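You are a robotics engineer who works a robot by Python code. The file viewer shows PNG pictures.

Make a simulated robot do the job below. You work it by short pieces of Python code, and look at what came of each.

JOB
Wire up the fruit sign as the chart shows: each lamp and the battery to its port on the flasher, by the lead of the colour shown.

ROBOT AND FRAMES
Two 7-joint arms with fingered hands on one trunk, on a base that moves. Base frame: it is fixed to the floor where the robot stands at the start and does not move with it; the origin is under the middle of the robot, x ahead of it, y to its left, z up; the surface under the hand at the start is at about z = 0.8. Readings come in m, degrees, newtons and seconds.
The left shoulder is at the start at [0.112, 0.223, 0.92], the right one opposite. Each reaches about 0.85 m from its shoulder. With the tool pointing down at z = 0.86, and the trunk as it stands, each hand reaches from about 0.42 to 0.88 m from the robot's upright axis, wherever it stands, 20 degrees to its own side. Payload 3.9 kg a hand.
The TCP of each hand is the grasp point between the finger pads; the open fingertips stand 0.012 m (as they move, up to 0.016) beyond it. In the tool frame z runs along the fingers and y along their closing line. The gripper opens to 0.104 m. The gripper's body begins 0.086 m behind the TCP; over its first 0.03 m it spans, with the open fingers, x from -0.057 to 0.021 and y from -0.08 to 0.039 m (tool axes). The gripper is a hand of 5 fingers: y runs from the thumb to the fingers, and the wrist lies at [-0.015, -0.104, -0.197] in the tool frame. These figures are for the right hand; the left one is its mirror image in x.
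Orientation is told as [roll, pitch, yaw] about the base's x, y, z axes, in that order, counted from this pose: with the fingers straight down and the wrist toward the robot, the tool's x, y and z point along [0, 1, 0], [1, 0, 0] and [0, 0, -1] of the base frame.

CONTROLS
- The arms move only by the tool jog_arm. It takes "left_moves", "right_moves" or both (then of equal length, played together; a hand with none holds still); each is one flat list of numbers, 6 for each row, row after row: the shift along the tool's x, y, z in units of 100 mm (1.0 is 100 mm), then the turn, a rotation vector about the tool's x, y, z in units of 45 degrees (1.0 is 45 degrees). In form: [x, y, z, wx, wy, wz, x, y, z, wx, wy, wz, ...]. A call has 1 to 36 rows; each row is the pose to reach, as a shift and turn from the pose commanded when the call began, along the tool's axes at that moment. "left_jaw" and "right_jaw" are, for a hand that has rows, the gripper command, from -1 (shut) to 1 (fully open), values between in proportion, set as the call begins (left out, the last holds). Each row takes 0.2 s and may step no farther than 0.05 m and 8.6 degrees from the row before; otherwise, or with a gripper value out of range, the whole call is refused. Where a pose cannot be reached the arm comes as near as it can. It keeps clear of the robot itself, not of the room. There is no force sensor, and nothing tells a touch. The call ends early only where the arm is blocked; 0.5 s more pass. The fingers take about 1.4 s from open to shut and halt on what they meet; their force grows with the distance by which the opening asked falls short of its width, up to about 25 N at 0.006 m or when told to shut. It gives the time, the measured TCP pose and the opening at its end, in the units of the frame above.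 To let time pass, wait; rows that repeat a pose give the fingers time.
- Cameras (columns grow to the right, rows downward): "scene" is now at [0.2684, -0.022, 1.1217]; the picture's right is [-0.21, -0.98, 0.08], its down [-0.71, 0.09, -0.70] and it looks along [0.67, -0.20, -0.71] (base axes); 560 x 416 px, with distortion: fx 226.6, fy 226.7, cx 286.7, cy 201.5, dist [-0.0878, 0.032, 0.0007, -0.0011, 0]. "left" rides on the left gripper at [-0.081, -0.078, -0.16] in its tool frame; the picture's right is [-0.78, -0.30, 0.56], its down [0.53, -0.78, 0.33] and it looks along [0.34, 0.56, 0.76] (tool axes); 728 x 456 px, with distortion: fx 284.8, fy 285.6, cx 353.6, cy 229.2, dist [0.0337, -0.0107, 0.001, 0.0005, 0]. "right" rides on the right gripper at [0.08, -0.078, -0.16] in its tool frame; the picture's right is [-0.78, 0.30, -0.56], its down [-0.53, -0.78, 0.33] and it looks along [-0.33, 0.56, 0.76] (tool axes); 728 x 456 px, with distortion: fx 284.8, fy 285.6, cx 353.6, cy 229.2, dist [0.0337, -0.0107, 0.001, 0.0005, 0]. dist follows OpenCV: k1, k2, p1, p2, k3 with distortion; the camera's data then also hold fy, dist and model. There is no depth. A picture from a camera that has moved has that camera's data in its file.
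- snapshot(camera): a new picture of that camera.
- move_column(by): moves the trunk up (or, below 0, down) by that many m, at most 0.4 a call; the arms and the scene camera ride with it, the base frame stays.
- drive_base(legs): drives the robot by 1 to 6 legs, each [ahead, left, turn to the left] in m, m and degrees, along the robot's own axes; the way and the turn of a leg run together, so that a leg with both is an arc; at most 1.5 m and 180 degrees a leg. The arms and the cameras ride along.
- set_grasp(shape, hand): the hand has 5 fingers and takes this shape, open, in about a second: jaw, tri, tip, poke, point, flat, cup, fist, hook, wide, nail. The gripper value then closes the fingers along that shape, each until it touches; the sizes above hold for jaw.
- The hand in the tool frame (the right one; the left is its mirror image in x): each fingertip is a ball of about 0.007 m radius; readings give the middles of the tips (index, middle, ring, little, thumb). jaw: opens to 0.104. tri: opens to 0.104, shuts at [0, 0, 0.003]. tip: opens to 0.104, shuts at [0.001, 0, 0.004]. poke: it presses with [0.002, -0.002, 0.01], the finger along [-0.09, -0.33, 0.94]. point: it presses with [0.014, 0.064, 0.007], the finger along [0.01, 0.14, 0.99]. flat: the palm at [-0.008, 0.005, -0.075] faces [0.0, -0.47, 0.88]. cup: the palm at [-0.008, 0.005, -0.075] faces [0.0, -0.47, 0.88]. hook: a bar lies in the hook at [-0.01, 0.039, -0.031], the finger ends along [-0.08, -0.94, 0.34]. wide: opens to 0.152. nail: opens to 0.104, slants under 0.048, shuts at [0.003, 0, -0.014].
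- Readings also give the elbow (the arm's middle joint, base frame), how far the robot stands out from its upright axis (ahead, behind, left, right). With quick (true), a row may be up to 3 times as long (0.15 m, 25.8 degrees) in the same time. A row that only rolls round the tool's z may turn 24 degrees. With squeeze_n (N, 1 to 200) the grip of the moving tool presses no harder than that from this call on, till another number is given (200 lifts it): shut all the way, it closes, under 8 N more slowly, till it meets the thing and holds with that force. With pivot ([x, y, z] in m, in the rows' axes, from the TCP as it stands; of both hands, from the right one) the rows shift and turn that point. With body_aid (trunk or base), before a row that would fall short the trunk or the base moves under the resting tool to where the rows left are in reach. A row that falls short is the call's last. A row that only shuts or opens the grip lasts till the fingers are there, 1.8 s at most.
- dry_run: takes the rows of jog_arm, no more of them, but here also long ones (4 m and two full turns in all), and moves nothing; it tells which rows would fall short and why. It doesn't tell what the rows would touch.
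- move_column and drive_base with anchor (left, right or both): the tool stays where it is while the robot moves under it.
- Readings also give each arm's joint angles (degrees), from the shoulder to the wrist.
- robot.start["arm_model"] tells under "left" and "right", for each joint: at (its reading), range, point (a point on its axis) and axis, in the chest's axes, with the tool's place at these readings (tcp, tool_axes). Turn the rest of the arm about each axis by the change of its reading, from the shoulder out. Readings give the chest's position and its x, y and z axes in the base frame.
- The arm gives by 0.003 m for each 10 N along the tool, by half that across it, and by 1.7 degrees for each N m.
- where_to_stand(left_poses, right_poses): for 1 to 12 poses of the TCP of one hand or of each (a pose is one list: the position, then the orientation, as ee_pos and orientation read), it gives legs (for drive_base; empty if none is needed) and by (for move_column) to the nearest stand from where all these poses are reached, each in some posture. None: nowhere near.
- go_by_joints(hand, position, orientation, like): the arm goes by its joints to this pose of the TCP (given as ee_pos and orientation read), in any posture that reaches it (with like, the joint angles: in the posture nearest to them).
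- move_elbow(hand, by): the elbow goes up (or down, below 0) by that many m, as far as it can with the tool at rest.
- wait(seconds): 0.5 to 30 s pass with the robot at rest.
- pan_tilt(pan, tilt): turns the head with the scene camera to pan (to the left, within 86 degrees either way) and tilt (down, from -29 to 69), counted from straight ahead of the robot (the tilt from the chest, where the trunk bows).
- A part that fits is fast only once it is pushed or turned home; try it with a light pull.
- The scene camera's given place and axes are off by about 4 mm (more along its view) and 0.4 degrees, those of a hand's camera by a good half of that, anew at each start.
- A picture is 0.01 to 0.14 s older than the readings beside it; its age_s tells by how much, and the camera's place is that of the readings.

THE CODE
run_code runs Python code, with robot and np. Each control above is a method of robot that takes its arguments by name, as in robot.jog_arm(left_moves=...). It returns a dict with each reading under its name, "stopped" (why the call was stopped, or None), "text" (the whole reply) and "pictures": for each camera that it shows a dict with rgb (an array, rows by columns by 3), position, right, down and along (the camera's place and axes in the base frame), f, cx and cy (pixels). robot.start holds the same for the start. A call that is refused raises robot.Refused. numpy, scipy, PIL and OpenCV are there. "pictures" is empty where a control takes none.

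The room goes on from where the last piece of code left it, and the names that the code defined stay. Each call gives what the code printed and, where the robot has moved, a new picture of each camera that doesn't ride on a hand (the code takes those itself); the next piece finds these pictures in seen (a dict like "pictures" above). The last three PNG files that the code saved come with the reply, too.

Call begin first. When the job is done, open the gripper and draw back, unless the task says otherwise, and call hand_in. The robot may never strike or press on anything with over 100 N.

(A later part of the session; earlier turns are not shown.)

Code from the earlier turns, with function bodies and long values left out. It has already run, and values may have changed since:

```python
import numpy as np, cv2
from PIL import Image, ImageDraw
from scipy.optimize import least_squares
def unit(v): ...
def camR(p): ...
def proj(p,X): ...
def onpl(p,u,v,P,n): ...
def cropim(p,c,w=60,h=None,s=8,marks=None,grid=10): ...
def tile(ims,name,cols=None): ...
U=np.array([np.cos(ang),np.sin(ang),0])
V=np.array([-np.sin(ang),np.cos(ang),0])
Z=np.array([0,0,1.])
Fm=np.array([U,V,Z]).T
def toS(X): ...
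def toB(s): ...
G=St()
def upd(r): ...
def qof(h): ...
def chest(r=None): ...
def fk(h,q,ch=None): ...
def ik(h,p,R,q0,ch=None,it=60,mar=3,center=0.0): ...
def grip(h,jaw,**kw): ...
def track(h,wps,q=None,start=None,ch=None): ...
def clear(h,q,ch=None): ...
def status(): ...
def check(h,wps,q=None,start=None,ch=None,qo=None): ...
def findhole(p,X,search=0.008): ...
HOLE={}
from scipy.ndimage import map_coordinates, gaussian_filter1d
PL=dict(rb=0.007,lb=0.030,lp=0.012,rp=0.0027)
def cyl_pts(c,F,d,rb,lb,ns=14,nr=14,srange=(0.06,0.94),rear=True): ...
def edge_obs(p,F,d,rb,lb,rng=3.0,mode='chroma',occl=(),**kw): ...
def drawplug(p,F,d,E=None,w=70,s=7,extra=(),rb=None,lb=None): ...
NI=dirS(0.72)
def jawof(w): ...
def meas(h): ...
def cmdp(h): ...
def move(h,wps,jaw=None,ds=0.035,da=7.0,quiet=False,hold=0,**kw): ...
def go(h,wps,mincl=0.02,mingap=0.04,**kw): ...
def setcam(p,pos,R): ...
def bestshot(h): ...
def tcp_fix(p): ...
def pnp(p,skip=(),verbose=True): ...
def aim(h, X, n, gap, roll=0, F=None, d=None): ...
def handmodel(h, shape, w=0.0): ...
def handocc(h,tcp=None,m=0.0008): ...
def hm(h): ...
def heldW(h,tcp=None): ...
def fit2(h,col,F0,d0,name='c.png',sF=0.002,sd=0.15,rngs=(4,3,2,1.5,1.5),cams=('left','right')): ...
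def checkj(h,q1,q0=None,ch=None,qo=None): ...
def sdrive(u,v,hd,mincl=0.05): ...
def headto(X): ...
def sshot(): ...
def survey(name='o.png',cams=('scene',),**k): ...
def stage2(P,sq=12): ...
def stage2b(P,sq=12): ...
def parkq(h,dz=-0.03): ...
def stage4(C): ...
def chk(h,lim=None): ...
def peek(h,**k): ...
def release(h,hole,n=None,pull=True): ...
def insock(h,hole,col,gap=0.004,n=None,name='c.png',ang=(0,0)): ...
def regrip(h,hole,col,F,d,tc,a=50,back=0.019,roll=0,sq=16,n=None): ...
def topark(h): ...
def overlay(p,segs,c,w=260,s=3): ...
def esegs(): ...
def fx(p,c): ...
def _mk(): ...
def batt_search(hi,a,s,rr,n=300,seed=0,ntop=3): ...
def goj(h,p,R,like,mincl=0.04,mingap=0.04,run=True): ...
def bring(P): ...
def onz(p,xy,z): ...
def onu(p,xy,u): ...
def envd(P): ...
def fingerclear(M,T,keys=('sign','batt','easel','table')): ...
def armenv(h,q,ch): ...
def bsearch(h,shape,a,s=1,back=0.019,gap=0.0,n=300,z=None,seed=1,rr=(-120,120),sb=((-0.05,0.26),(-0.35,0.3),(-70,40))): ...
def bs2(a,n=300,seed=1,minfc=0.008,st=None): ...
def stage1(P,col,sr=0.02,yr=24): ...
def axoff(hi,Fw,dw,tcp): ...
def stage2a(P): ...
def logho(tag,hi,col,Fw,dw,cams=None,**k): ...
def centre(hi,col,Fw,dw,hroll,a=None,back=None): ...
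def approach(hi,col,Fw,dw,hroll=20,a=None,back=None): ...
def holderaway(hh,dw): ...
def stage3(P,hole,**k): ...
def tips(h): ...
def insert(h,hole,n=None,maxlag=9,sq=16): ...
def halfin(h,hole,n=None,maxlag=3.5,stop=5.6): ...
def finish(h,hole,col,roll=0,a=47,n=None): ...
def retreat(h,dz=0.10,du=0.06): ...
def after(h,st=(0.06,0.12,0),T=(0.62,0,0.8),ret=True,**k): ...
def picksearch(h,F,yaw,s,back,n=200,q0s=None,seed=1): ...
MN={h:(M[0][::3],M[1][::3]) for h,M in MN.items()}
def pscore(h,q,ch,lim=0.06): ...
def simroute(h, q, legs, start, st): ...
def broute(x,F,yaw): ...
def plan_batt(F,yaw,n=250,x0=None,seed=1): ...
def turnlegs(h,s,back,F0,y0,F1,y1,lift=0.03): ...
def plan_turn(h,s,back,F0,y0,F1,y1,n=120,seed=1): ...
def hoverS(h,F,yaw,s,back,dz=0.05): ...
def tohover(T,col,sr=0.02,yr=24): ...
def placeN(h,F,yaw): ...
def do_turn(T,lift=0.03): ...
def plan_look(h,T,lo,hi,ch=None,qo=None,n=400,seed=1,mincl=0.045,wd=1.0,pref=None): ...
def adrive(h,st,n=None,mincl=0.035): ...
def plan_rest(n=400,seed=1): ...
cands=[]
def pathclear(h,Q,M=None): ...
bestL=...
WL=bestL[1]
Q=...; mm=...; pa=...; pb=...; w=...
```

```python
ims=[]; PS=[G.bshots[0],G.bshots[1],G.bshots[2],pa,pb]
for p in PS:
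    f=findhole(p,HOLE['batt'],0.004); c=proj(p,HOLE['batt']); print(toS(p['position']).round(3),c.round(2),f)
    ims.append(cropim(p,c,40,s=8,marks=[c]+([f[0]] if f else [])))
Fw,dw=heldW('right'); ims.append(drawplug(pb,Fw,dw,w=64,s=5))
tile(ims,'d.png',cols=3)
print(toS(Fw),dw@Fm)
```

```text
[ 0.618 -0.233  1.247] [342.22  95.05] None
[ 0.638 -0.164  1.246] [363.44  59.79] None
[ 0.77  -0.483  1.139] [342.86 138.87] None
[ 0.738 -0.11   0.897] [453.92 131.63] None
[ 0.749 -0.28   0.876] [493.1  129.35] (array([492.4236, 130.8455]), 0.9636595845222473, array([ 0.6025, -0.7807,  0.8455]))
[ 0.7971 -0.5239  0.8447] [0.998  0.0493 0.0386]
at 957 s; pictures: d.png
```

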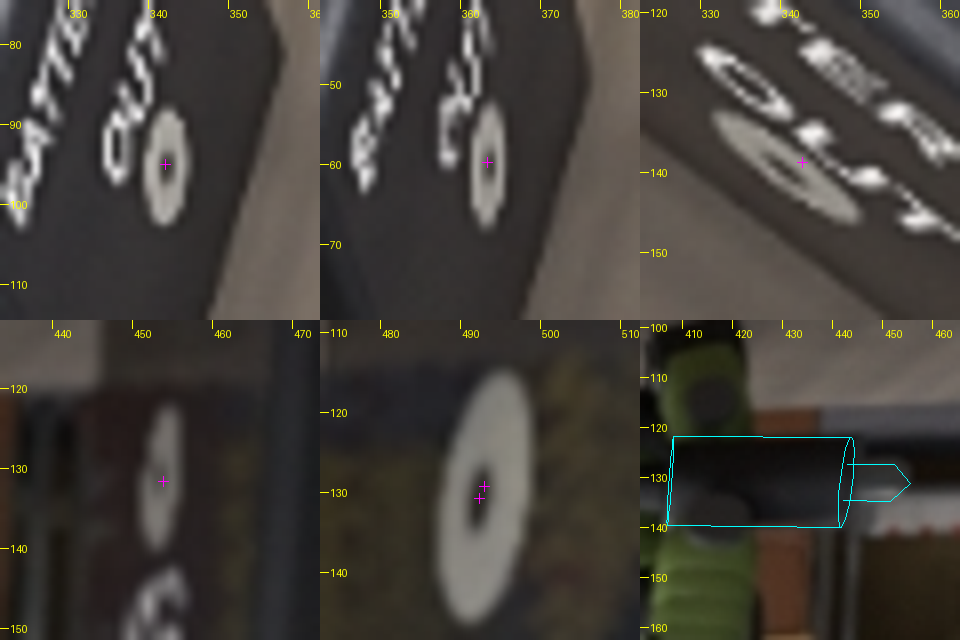

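```python
src='''
def ringc(p,X,R=0.012,n=None):
    n=NI if n is None else n; l=np.cross(Z,n); L=p['rgb'].astype(float).mean(2); c=proj(p,X); sh=np.zeros(2); th=np.linspace(0,2*np.pi,48,endpoint=False)[:,None]
    m0=proj(p,X+R*(np.cos(th)*l+np.sin(th)*Z)); t=np.roll(m0,-1,0)-np.roll(m0,1,0); t/=np.linalg.norm(t,axis=1)[:,None]; nn=np.stack([t[:,1],-t[:,0]],1); nn*=np.sign(((m0-c)*nn).sum(1))[:,None]; b=0
    for rng in (2.6,1.5,1.0,0.8):
        ts=np.arange(-rng-0.3,rng+0.31,0.1); xy=(m0+sh+b*nn)[:,None]+ts[None,:,None]*nn[:,None]; v=map_coordinates(L,[xy[...,1],xy[...,0]],order=3); g=-np.gradient(gaussian_filter1d(v,3,axis=1),axis=1); off=ts[g.argmax(1)]
        s=least_squares(lambda x:nn@x[:2]+x[2]-off,np.zeros(3),loss='cauchy',f_scale=0.2); sh+=s.x[:2]; b+=s.x[2]
    return c+sh,b,float(np.median(abs(s.fun)))
def gam(p,g=0.55):
    q=dict(p); q['rgb']=np.clip(255*(p['rgb']/255.)**g*1.25,0,255).astype(np.uint8); q.pop('_sp',None); return q
'''
open('h19.py','a').write(src); exec(src)
O=[]; ims=[]
for p,g0 in zip(PS,([342.2,95.3],[363.5,60],[340.8,139.4],[453.7,131],[492.7,130.6])):
    X0=onpl(p,g0[0],g0[1],toB([0.835,0,0]),NI) if p is not PS[2] else HOLE['batt']-U*0.002
    c,b,r=ringc(p,X0); print(c.round(2),round(b,2),round(r,2)); O.append(c); ims.append(cropim(p,c,40,s=8,marks=[c]))
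sg=[0.45,0.45,0.6,0.4,0.7]
s=least_squares(lambda x:np.concatenate([(proj(p,toB(x))-c)/w for p,c,w in zip(PS,O,sg)]),toS(HOLE['batt']),x_scale=0.001)
print(s.x,s.fun.round(2),np.sqrt(np.diag(np.linalg.inv(s.jac.T@s.jac)))*1000)
tile(ims,'d.png',cols=5); tile([drawplug(gam(pb),Fw,dw,w=100,s=7),cropim(gam(pb),proj(pb,Fw-dw*0.007),100,s=7)],'c.png')
```

```text
[342.32  95.43] -0.21 0.13
[363.56  60.18] -0.2 0.09
[340.9  139.58] -0.25 0.13
[453.71 131.32] 0.2 0.1
[492.94 130.92] 0.31 0.07
[ 0.8341 -0.5222  0.845 ] [ 0.14  0.33  0.18  0.14  0.94 -1.42 -0.62  1.46 -0.62 -1.59] [0.3033 0.4778 0.3627]
at 957 s; pictures: d.png, c.png
```

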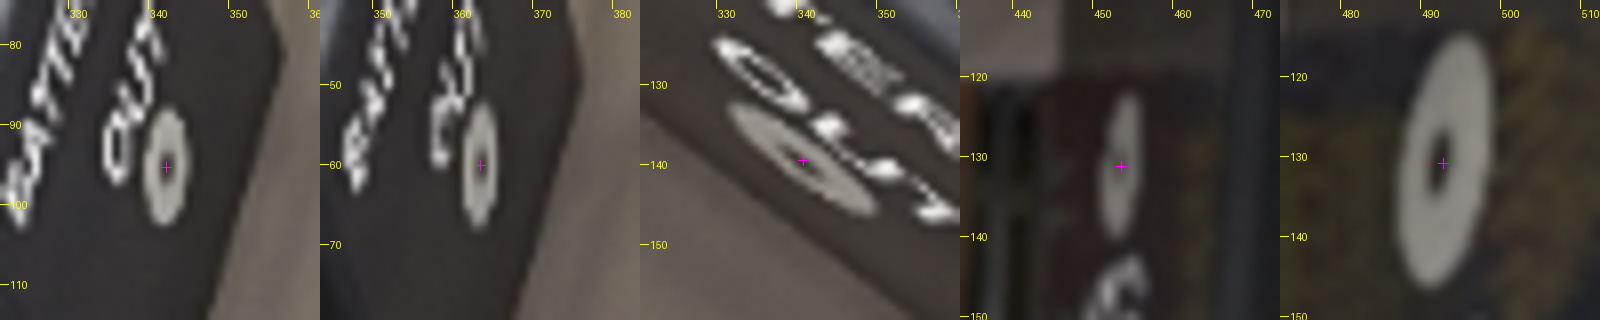

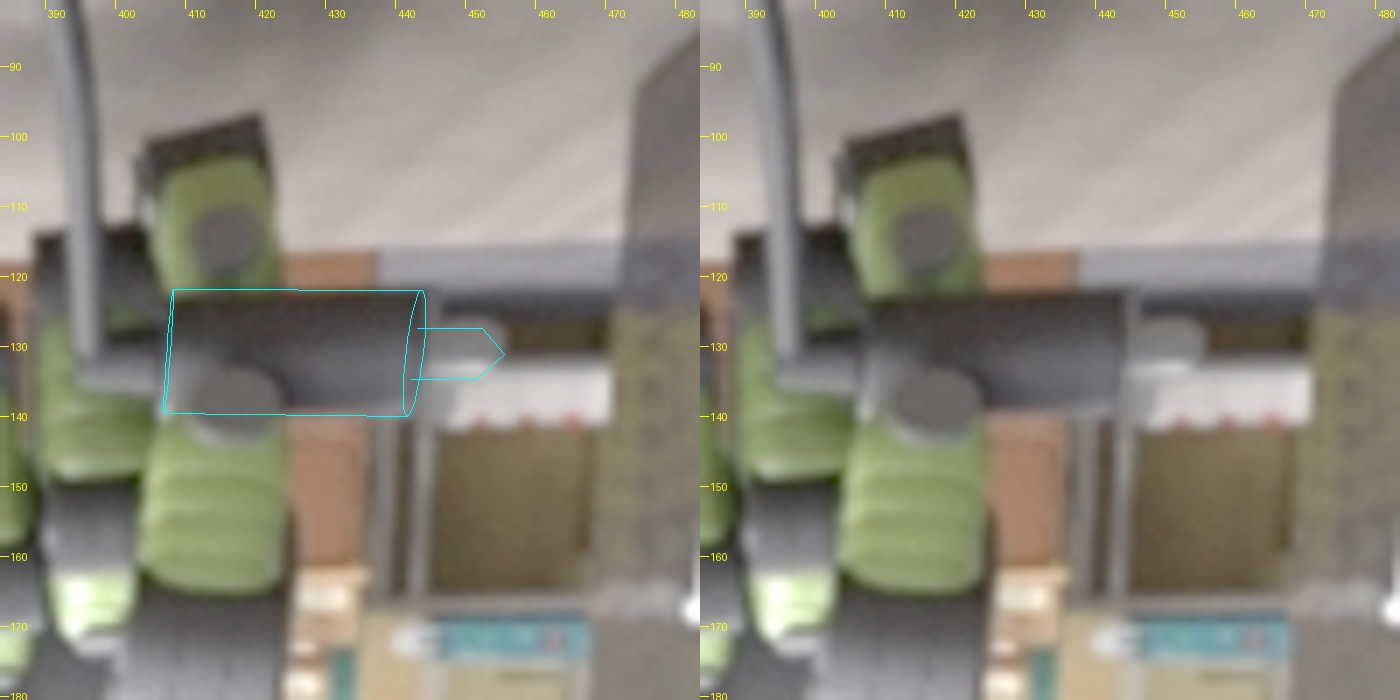

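```python
HOLE['batt']=toB([0.8341,-0.5222,0.845])
F2,d2=fit2('right','black',Fw,dw,sF=0.001,sd=0.05,rngs=(2,1.5,1.2,1.2),name=None)
tile([drawplug(gam(q),F2,d2,w=90,s=8) for q in G.ps],'c.png')
tc=tcp_fix(G.ps[1]); print(tc[1].T@(F2-tc[0]),tc[1].T@d2,G.held['right']['Fc'],G.held['right']['dc'])
```

```text
fit2 F [ 0.7972 -0.5238  0.8443] dF [ 0.1  0.  -0.4] yaw 3.4 pitch 0.2 n [26, 34] res 0.06 shifts [-0.1  0.1 -0.  -0.1]
[ 0.0241 -0.0028 -0.0135] [ 0.999  -0.0282  0.034 ] [ 0.024  -0.003  -0.0138] [ 0.9986 -0.053   0.0065]
at 957 s; pictures: c.png
```

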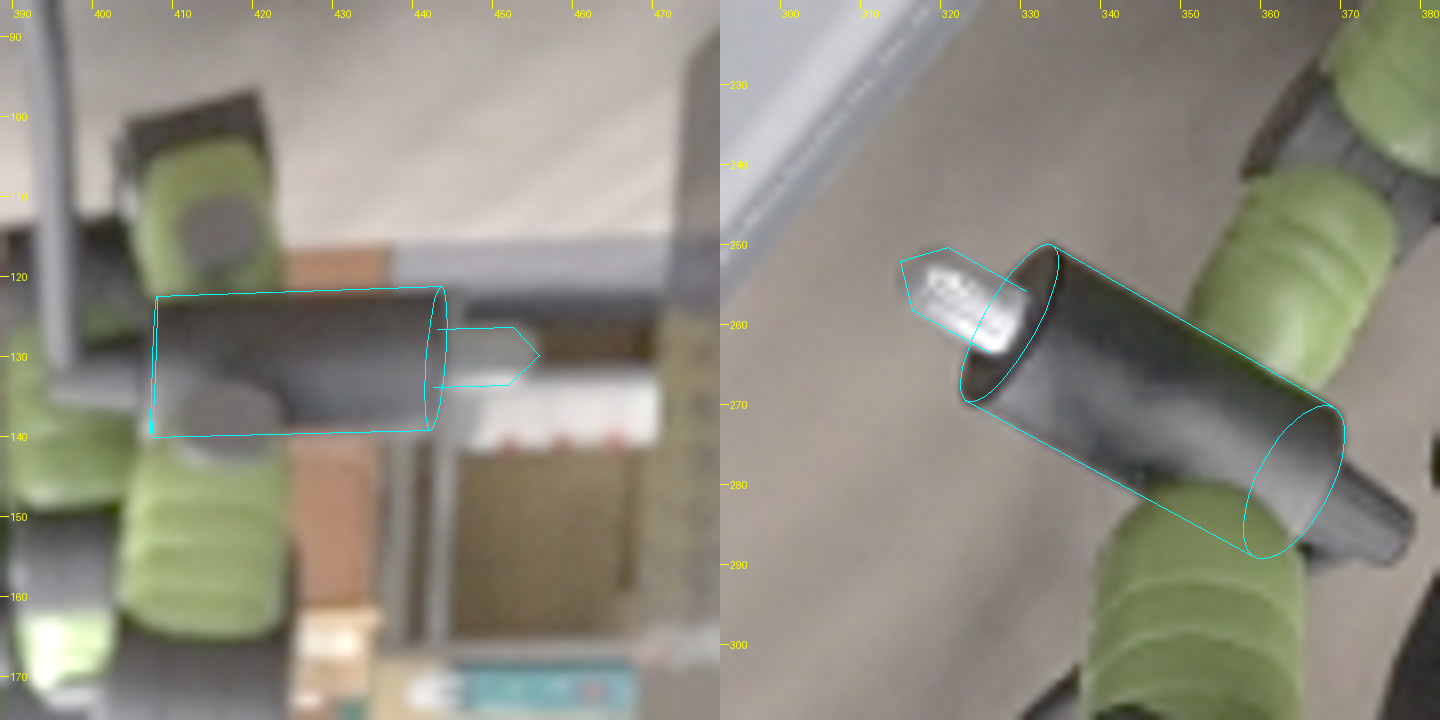

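```python
src='''
def bview(tag='',h='right',o='left'):
    X=HOLE['batt']; p=bestshot(o)
    if G.bfix is None:
        c,b,r=ringc(p,X); P_=onpl(p,c[0],c[1],X,unit(X-p['position'])); p=setcam(p,p['position']+X-P_,camR(p)); G.bfix=(p['position'],camR(p))
    p=setcam(p,*G.bfix)
    ring=ringc(p,X)[0]-proj(p,X)
    if G.last_gap>12.5 or np.linalg.norm(ring)<3:
        P_=onpl(p,*(proj(p,X)+ring),X,unit(X-p['position'])); p=setcam(p,p['position']+X-P_,camR(p))
    tc=meas(h); F0,d0=heldW(h,tc); c0=p['position']; x=np.array(G.bx); l=np.cross(Z,NI)
    f=lambda x:(F0+NI*x[0]+Z*x[1],unit(d0+Z*x[2]),PL['rb'],PL['lb']); occ=[k for k in handocc(h,tc,0.0003) if np.linalg.norm(k[0]-c0)<np.linalg.norm(F0-c0)+0.002]
    for rng in (2.5,1.8,1.3,1.2):
        e=edge_obs(p,*f(x),rng,'lum',occ)
        def res(x):
            m=proj(p,cyl_pts(c0,*f(x))[0]); z=(((m-e['xy'])*e['n']).sum(1)*e['w'])[e['ok']]/0.35; c=max(0.8,rng*0.7)
            return np.r_[np.sign(z)*c*np.sqrt(np.log1p((z/c)**2)),(x[0]-G.bx[0])/0.001,x[1]/0.0008,x[2]/0.03]
        x=least_squares(res,x,x_scale=0.001,max_nfev=20).x
    F,d=f(x)[:2]; B=np.array([NI,l,Z]).T; tip=(F+d*PL['lp']-X)@B*1000; gap=float((X-F)@NI*1000); lag=(tc[0]-cmdp(h)[0])@B*1000; G.last_gap=gap
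    print('  ',tag,'gap %.1f'%gap,'tip',tip[1:].round(1),'dir',np.degrees((d@B)[1:]).round(1),'lag',lag.round(1),'vis-fk',(x[:2]*1000).round(1),'ring',ring.round(1),'n',e['ok'].sum(),'open',G.r[h+'_opening'])
    g=gam(p); G.sims.append(drawplug(g,F,d,None,w=80,s=5,extra=[proj(p,X)])); G.braw=cropim(g,proj(p,X-NI*0.012),70,s=10); G.lastp=p
    G.last=dict(gap=gap,tip=tip,lag=lag,Fw=F,dw=d,tcp=tc,x=x); return G.last
def bstep(mm,lat=(0,0),h='right'):
    pc,Rc=cmdp(h); move(h,(pc+(NI*mm+np.cross(Z,NI)*lat[0]+Z*lat[1])/1000,Rc),ds=0.003 if mm>2 else 0.0015,quiet=True); return bview('%+.1f'%mm)
'''
open('h19.py','a').write(src); exec(src)
H=G.held['right']; H['F']=H['Fc']=tc[1].T@(F2-tc[0]); H['d']=H['dc']=tc[1].T@d2; H['x']=np.zeros(5)
G.bfix=None; G.bx=np.zeros(3); G.sims=[]; G.last_gap=40
L=bview('start')
tg=aim('right',HOLE['batt'],NI,0.024,58); off=-(L['lag']/1000)@np.array([NI,np.cross(Z,NI),Z])
print(check('right',[tg]),fingerclear(MN['right'],aim('right',HOLE['batt'],NI,0.005,58)))
move('right',(tg[0]+off,tg[1]),ds=0.005,da=2,quiet=True); L=bview('24')
for g in (20,17,14.5,13):
    L=bstep(L['gap']-g,tuple(-0.5*L['tip'][1:]))
tile(G.sims[-6:],'c.png',cols=3); G.braw.save('d.png')
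```

```text
start gap 37.2 tip [-0.6 -1.9] dir [ 2.7 -0.1] lag [ 0.4 -0.3 -0.2] vis-fk [-0.3 -1.2] ring [-0.1  0.4] n 42 open 0.0068
{'q': array([ 65.5017,  57.4467, -85.5998,  67.1869, 105.8204, -63.1715, 103.0361]), 'err': np.float64(0.0), 'mar': 52, 'cl': (0.035, 'flange-batt'), 'gap': 0.058} (0.0071, 'batt')
   24 gap 26.0 tip [ 0.2 -1.2] dir [-0.3 -1. ] lag [-0.9  0.1 -0.1] vis-fk [-0.7 -1.1] ring [0.3 0.2] n 43 open 0.0068
   +6.0 gap 19.5 tip [-0.6  0.7] dir [-0.3 -0.1] lag [-0.3 -0.6  0.7] vis-fk [-0.8 -0.6] ring [0.4 0.2] n 35 open 0.0068
   +2.5 gap 17.2 tip [ 1.7 -0.8] dir [-0.3 -0.4] lag [-0.5  1.4  0.2] vis-fk [-0.8 -1.3] ring [0.1 0.4] n 44 open 0.0068
   +2.7 gap 14.1 tip [-1.4 -0.6] dir [-0.4 -0.5] lag [-0.6 -0.8 -0.1] vis-fk [-0.3 -1.2] ring [0.2 0.3] n 44 open 0.0068
   +1.1 gap 13.9 tip [-1.1 -0.5] dir [-0.3 -0.6] lag [-1.7 -1.2 -0.1] vis-fk [-0.1 -1.4] ring [0.3 0.3] n 45 open 0.0068
at 962 s; pictures: scene, c.png, d.png
```

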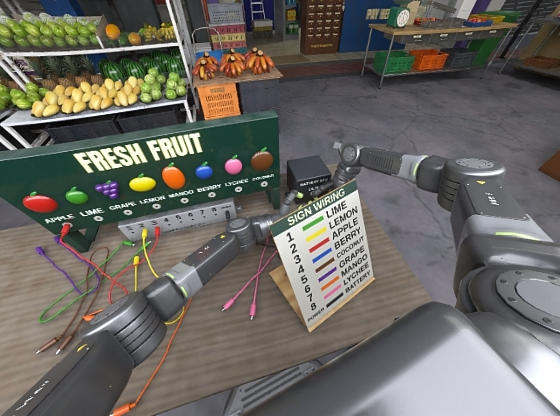

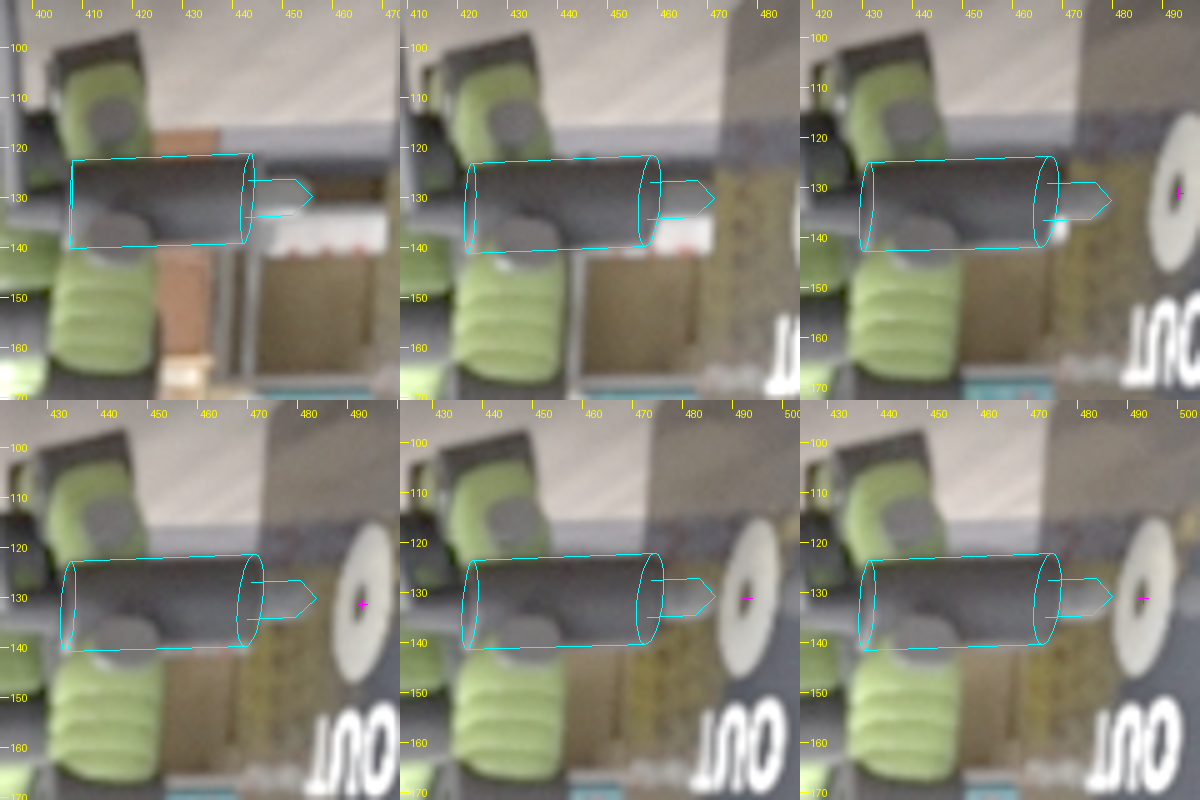

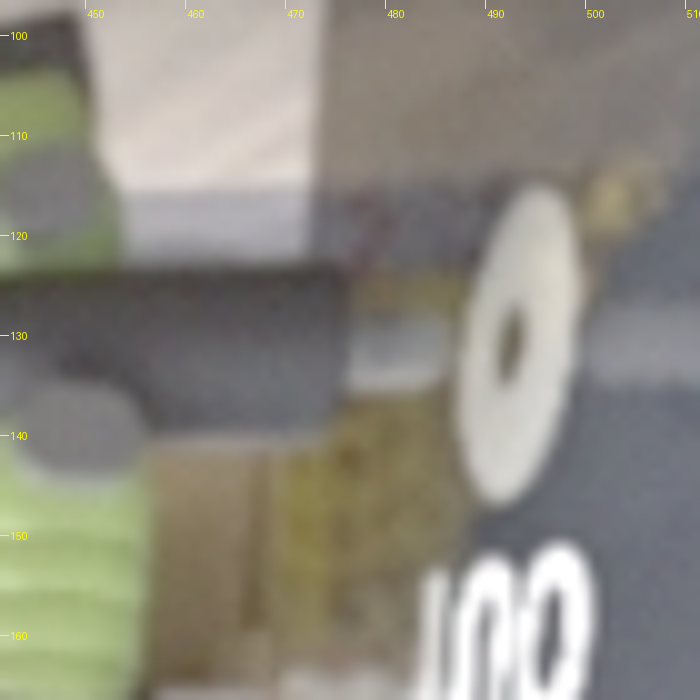

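```python
G.sims=[]; L=G.last; g0=L['gap']; cum=0; raws=[]
for k in range(12):
    L=bstep(1.3,(0.2 if k==0 else 0,0.15 if k==0 else 0)); cum+=1.3; lagv=cum-(g0-L['gap']); raws.append(G.braw.resize((420,420))); print('      lag by sight %.1f'%lagv)
    if L['gap']<5.8 or (L['gap']>8.8 and lagv>2.4) or lagv>5: break
tile(raws[-8:],'c.png',cols=4)
```

```text
+1.3 gap 11.5 tip [0.3 2.4] dir [-0.2  1.1] lag [-0.4 -0.1  1.8] vis-fk [-0.4 -0.8] ring [0.2 0.4] n 39 open 0.0068
      lag by sight -1.1
   +1.3 gap 11.4 tip [-0.4  1.4] dir [-0.3  0.6] lag [-1.7 -0.8  0.6] vis-fk [-0.2 -0.5] ring [0.4 0.1] n 39 open 0.0068
      lag by sight 0.1
   +1.3 gap 9.2 tip [0.3 0.1] dir [-0.3 -0.5] lag [-1.1 -0.  -0.4] vis-fk [ 0.1 -0.6] ring [0.4 0.2] n 40 open 0.0066
      lag by sight -0.8
   +1.3 gap 8.4 tip [0.5 0.5] dir [-0.3 -0.5] lag [-0.8  0.2  0.5] vis-fk [-0.7 -1.1] ring [0.6 0.1] n 38 open 0.0073
      lag by sight -0.3
   +1.3 gap 8.2 tip [0.3 0.6] dir [-0.3 -0.8] lag [-1.5 -0.   0.7] vis-fk [-1.2 -1.1] ring [0.6 0.3] n 41 open 0.0073
      lag by sight 0.8
   +1.3 gap 6.8 tip [-0.5  0.4] dir [-0.3  0.4] lag [-2.2 -0.8  0.8] vis-fk [-0.4 -1.6] ring [0.8 0. ] n 38 open 0.0073
      lag by sight 0.7
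   +1.3 gap 6.2 tip [-1.2 -0.1] dir [-0.4 -0.2] lag [-2.2 -1.5  0.2] vis-fk [-1.  -1.5] ring [0.9 0.2] n 34 open 0.0073
      lag by sight 1.3
   +1.3 gap 5.0 tip [-1.1  0.3] dir [-0.3  0.6] lag [-2.3 -1.4 -0.3] vis-fk [-1.  -0.7] ring [ 1.2 -0.1] n 39 open 0.0073
      lag by sight 1.5
at 966 s; pictures: scene, c.png
```

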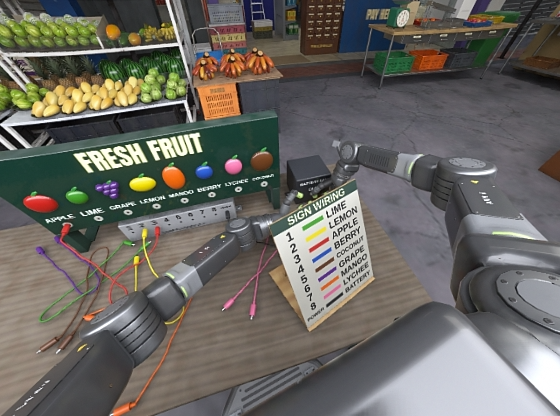

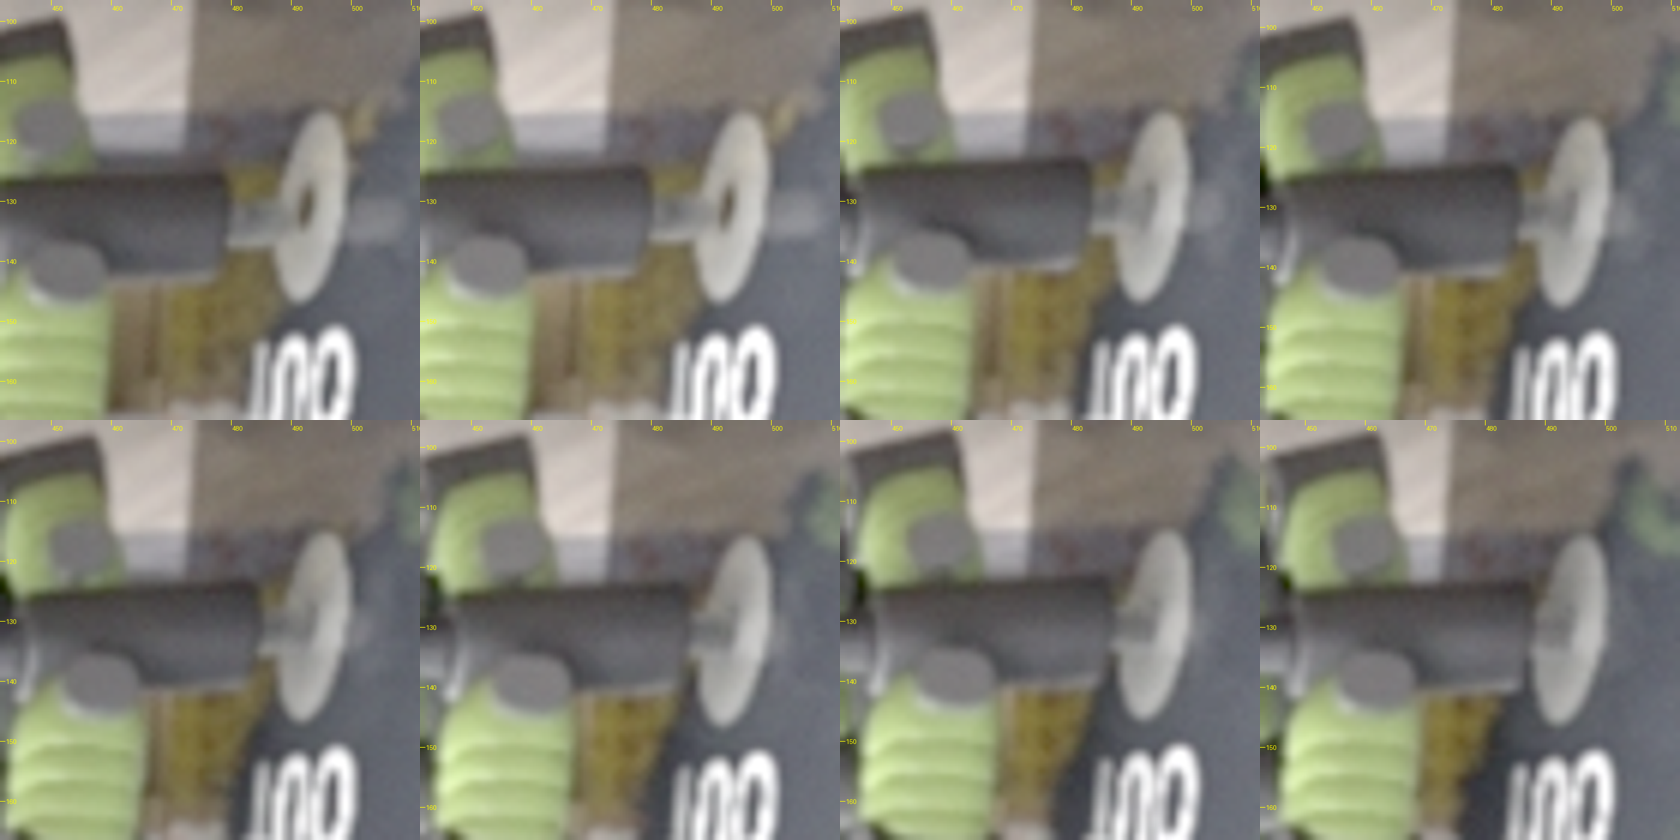

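```python
_ringc=ringc
def ringc(p,X,**k):
    return (proj(p,X)+np.array([0,0.]),0,0) if G.last_gap<9 else _ringc(p,X,**k)
G.bfix=(G.lastp['position']+ (0*U),camR(G.lastp))
pp=bestshot('left'); c_=np.array([493.1,130.9]); q_=setcam(pp,*G.bfix); P_=onpl(q_,c_[0],c_[1],HOLE['batt'],unit(HOLE['batt']-q_['position'])); G.bfix=(q_['position']+HOLE['batt']-P_,camR(q_))
grip('right',-1,squeeze_n=18); upd(robot.wait(seconds=0.5)); L=bview('18 N'); raws=[G.braw.resize((420,420))]; G.bx=L['x']*[1,0,0]
for k in range(10):
    g=L['gap']; L=bstep(1.5); G.bx=L['x']*[1,0,0]; cum+=1.5; lagv=cum-(g0-L['gap']); raws.append(G.braw.resize((420,420))); print('      lag by sight %.1f'%lagv,fingerclear(MN['right'],L['tcp'],('batt',)))
    if (L['gap']<1.3 and g-L['gap']<0.5) or lagv>8.5: break
tile(raws[-8:],'c.png',cols=4)
```

```text
18 N gap 5.1 tip [-1.2  0.3] dir [-0.4  0.2] lag [-2.  -1.5 -0.2] vis-fk [-1.3 -0.8] ring [0. 0.] n 37 open 0.0059
   +1.5 gap 5.1 tip [-1.5  0.1] dir [-0.3  0.5] lag [-4.  -1.8 -0. ] vis-fk [-1.  -1.1] ring [0. 0.] n 41 open 0.0059
      lag by sight 3.1 (0.0063, 'batt')
   +1.5 gap 4.7 tip [-1.3  0.2] dir [-0.3 -0. ] lag [-4.4 -1.7  0.8] vis-fk [-1.6 -1.8] ring [0. 0.] n 44 open 0.0057
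      lag by sight 4.2 (0.0053, 'batt')
   +1.5 gap 4.1 tip [-1.4  2.6] dir [-0.4  0.1] lag [-5.6 -1.7  1.3] vis-fk [-1.3  0.1] ring [0. 0.] n 33 open 0.0057
      lag by sight 5.1 (0.005, 'batt')
   +1.5 gap 3.3 tip [-1.8  0.3] dir [-0.4  0.6] lag [-6.2 -2.1  0.7] vis-fk [-1.5 -1.7] ring [0. 0.] n 32 open 0.0057
      lag by sight 5.8 (0.0041, 'batt')
   +1.5 gap 2.5 tip [-1.4 -0.2] dir [-0.3  0.5] lag [-7.  -1.8 -0.1] vis-fk [-1.4 -1.4] ring [0. 0.] n 28 open 0.0057
      lag by sight 6.5 (0.0033, 'batt')
   +1.5 gap -0.3 tip [-0.5  0.3] dir [-0.3 -0.1] lag [-5.1 -0.8  0.3] vis-fk [-2.  -1.2] ring [0. 0.] n 32 open 0.0057
      lag by sight 5.2 (-0.0002, 'batt')
   +1.5 gap -2.4 tip [-0.3  2. ] dir [-0.4 -1.9] lag [-5.7 -0.6  0.3] vis-fk [-0.7  0.9] ring [0. 0.] n 24 open 0.0057
      lag by sight 4.6 (-0.0009, 'batt')
   +1.5 gap -3.3 tip [-0.3  1.6] dir [-0.4 -0.7] lag [-6.7 -0.6 -0.4] vis-fk [-0.3  1. ] ring [0. 0.] n 25 open 0.0056
      lag by sight 5.2 (-0.0015, 'batt')
   +1.5 gap -4.0 tip [ 0.5 -0.4] dir [-0.4 -0.1] lag [-7.   0.2  0.3] vis-fk [-0.8 -1.8] ring [0. 0.] n 25 open 0.0056
      lag by sight 6.0 (-0.0027, 'batt')
   +1.5 gap -3.4 tip [-0.7  2.2] dir [-0.4 -1.6] lag [-8.4 -1.  -0.2] vis-fk [-1.5  1.5] ring [0. 0.] n 30 open 0.0061
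      lag by sight 8.0 (-0.0027, 'batt')
at 972 s; pictures: scene, c.png
```

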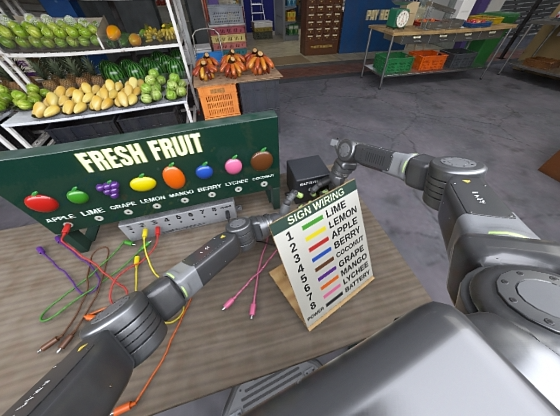

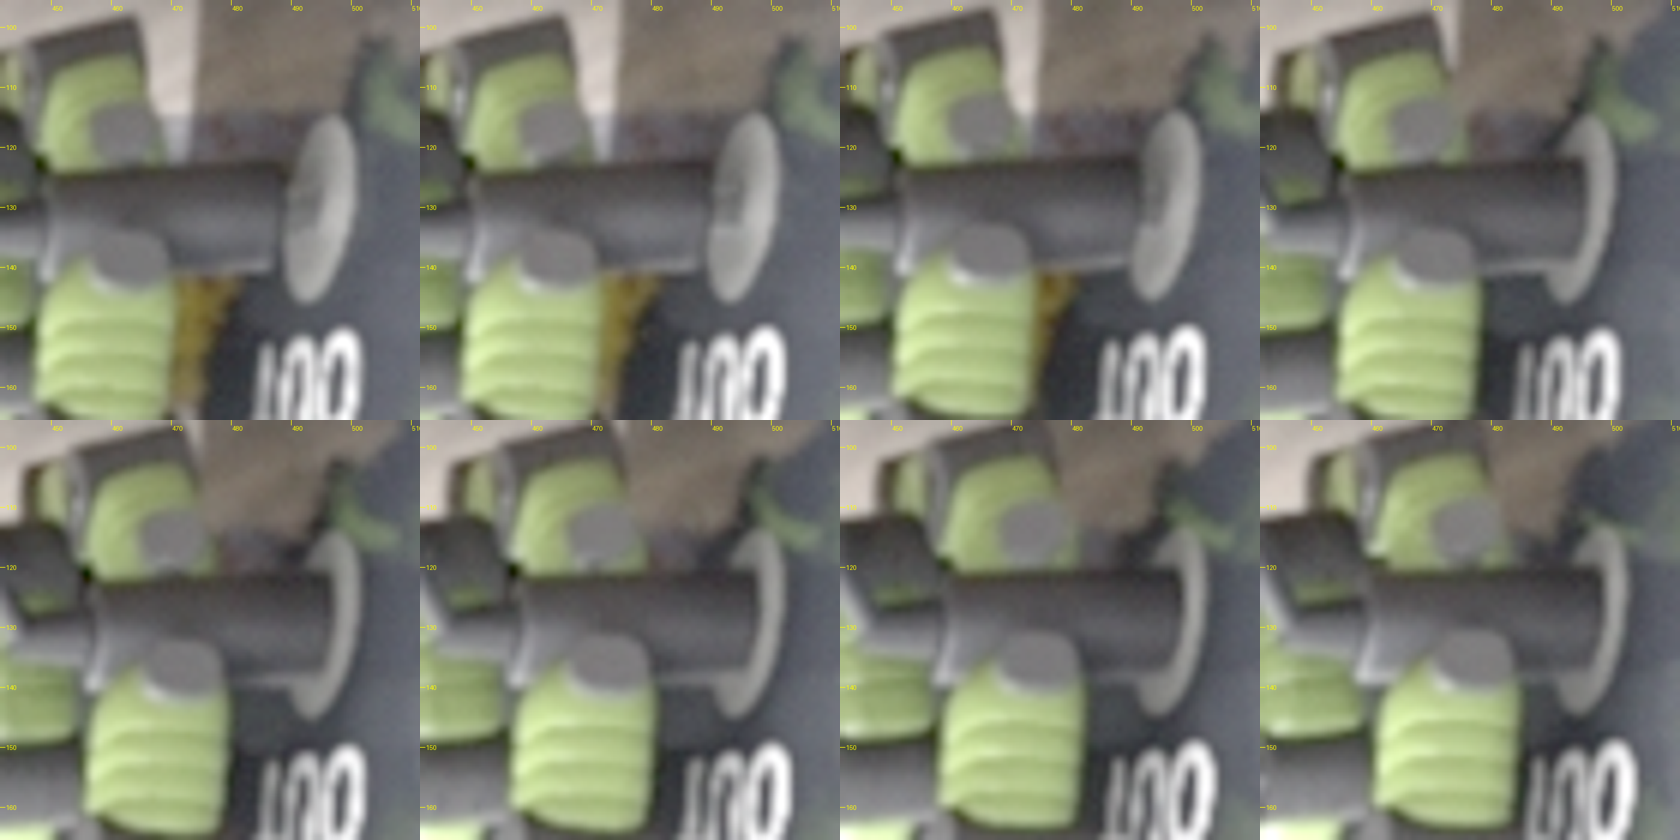

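```python
raws=[]
for mm in (-4,-3,-1.5,-1.5,-1.5):
    L=bstep(mm); raws.append(G.braw.resize((420,420)))
tile(raws,'c.png',cols=3)
```

```text
-4.0 gap -2.6 tip [0.9 0.2] dir [-0.3  1. ] lag [-5.3  0.6  0.6] vis-fk [-1.4 -1.7] ring [0. 0.] n 27 open 0.0061
   -3.0 gap -2.2 tip [0.1 0.1] dir [-0.2  0.3] lag [-2.4 -0.3 -0.4] vis-fk [-1.8 -0.7] ring [0. 0.] n 34 open 0.0061
   -1.5 gap -2.2 tip [0.1 0.1] dir [-0.2  0.1] lag [-1.3 -0.3 -0.3] vis-fk [-1.3 -0.9] ring [0. 0.] n 33 open 0.0061
   -1.5 gap -1.8 tip [0.  0.8] dir [-0.1  1. ] lag [ 0.2 -0.4  0.6] vis-fk [-1.7 -1.3] ring [0. 0.] n 28 open 0.0057
   -1.5 gap -1.8 tip [-0.  1.] dir [-0.2  0.8] lag [ 1.4 -0.4  0.8] vis-fk [-1.4 -1.2] ring [0. 0.] n 30 open 0.0056
at 976 s; pictures: scene, c.png
```

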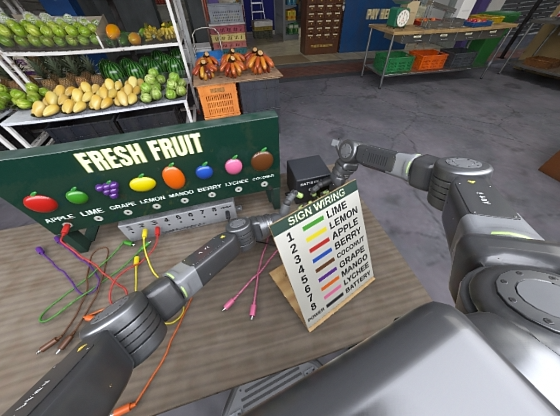

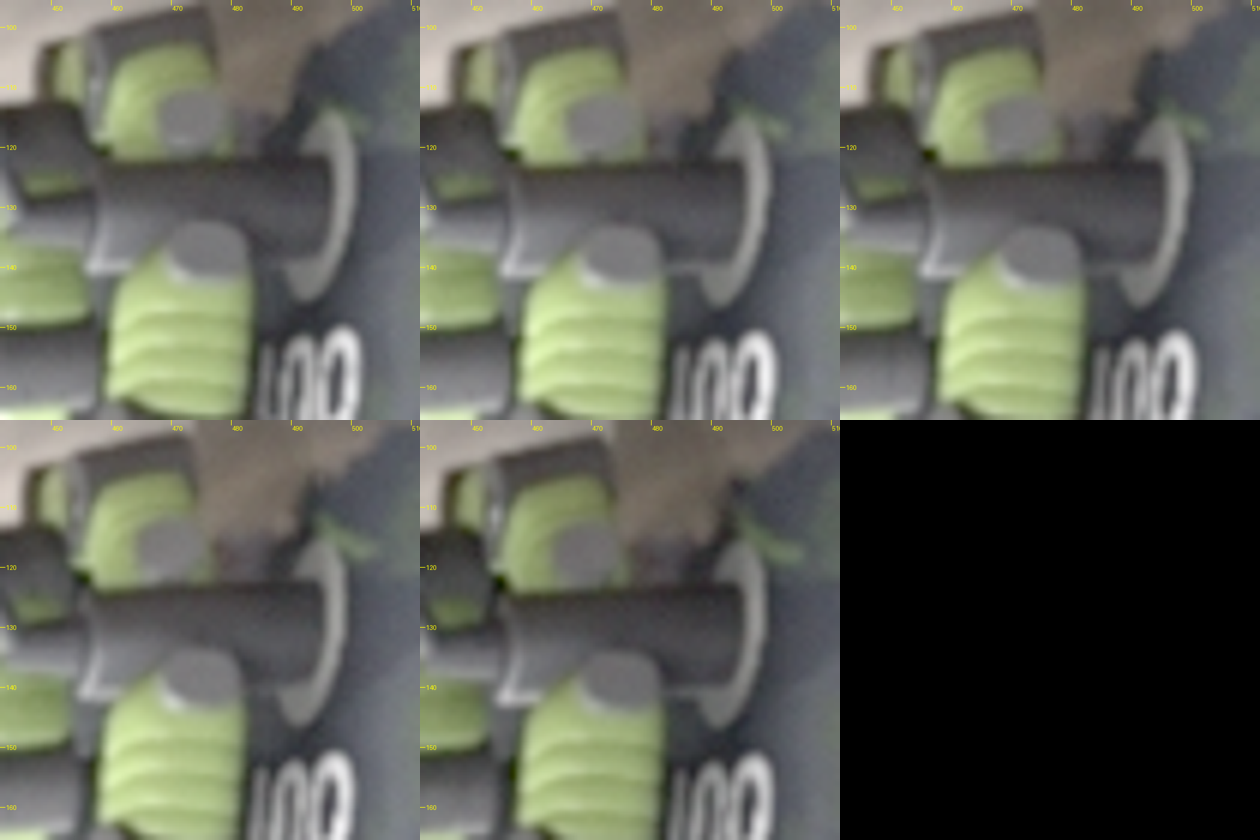

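```python
ringc=_ringc
pc,Rc=cmdp('right'); move('right',(pc+NI*0.001,Rc),quiet=True); grip('right',jawof(0.028),squeeze_n=200); G.held.pop('right'); G.filled.add('batt')
pc,Rc=cmdp('right'); zt=Rc[:,2]
go('right',[(pc-NI*0.005,Rc),(pc-NI*0.007-zt*0.035,Rc),(pc-NI*0.03-zt*0.05+Z*0.03,Rc)],ds=0.01,mincl=0.01)
p=bestshot('left'); cropim(gam(p),proj(p,HOLE['batt']-NI*0.015),110,s=7).save('c.png')
Q,w,mm=track('left',WL[1::-1],qof('left'),cmdp('left')); print(pathclear('left',Q),w,mm)
go('left',WL[1::-1],ds=0.025,mingap=0.03); topark('left'); status()
```

```text
right at [ 0.7823 -0.5559  0.8938] err [ 0.3 -2.2  0.4] 0.4 q [ 70.  65. -84.  71. 107. -70. 102.] open 0.0279 t 981.0
(0.0495, 'easel') 3.584550814492271e-05 23.167801442755785
left at [ 0.5944 -0.1419  1.0681] err [-1.2  0.   0.9] 0.3 q [ 52.  60. -75. 115. -14.  36. -68.] open 0.0259 t 985.4
  goj left [ 67.  81. -35. 130.  75. -73.  94.] 0.0 {'cl': (0.168, 'palm-easel'), 'tip': 0.075, 'gap': 0.398, 'self': np.float64(0.22)}
left gbj [0.5956 0.0891 1.2089] [ 68.  82. -36. 131.  76. -73.  94.] t 989.2
base [ 0.228 -0.249  9.8  ] chest z 1.218 gap 0.506
  left [0.5956 0.0891 1.2089] [ 68.  82. -36. 131.  76. -73.  94.] (0.274, 'palm-sign') open 0.0259
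  right [ 0.7809 -0.5565  0.8928] [ 70.  65. -84.  70. 107. -71. 102.] (0.078, 'palm-batt') open 0.0279
at 989 s; pictures: scene, c.png
```

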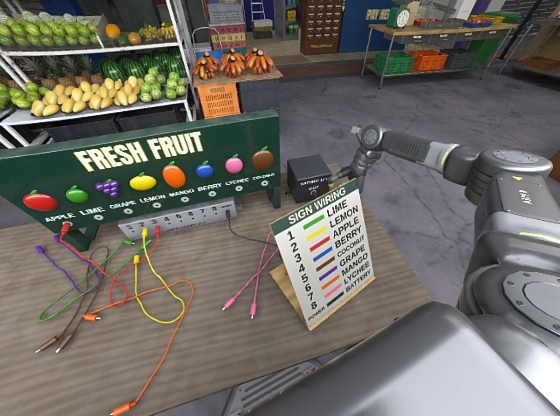

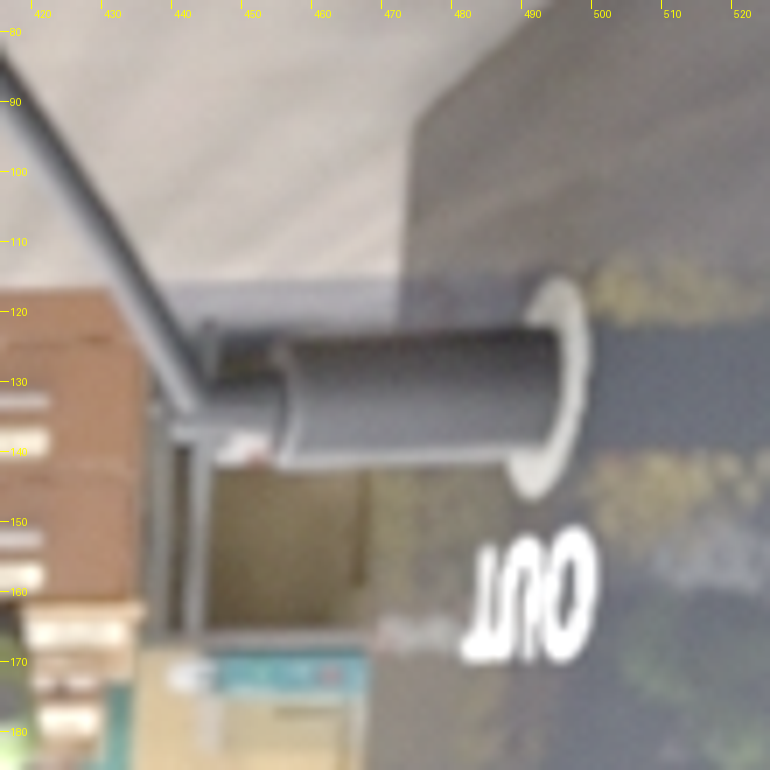

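```python
pc,Rc=cmdp('right'); bestW=None
for dv in (-0.04,-0.08):
  for du in (-0.02,-0.06):
    for dz in (0.27,0.32):
        W=[(pc+Z*0.1+V*dv*0.6-U*0.01,Rc),(pc+Z*dz+V*dv+U*du,Rc)]; Q,w,mm=track('right',W,qof('right'),cmdp('right')); c=pathclear('right',Q)
        p_,R_=parkq('right',0.03); qp,e=ik('right',p_,R_,[70,78,-35,128,76,-78,92],mar=4); c2=pathclear('right',[Q[-1]+(qp-Q[-1])*t for t in np.linspace(0,1,20)])
        sc=min(c[0],c2[0]-0.03)-(w>0.002)+0.0005*min(mm,15)
        if bestW is None or sc>bestW[0]: bestW=(sc,W,c,c2,mm)
print(bestW[0],bestW[2:])
if bestW[2][0]>0.035:
    go('right',bestW[1]); topark('right'); sdrive(0.14,0.0,0); headto(toB([0.62,0,0.8])); survey()
```

```text
0.05077779325562566 ((0.0466, 'batt'), (0.1159, 'easel'), np.float64(8.355586511251317))
right at [ 0.7199 -0.5934  1.1639] err [-0.8  3.1  0.4] 0.1 q [  99.   76.  -74.   82.  109. -106.  115.] open 0.0279 t 993.0
  goj right [ 67.  80. -35. 131.  75. -74.  94.] 0.0 {'cl': (0.106, 'palm-easel'), 'tip': 0.075, 'gap': 0.471, 'self': np.float64(0.217)}
right gbj [ 0.687  -0.4428  1.2081] [ 80.  81. -46. 130.  77. -73.  95.] t 995.3
  sweep (0.105, 'right tip')
base [ 0.142 -0.003  0.   ] t 998.0
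at 999 s; pictures: scene, o.png
```

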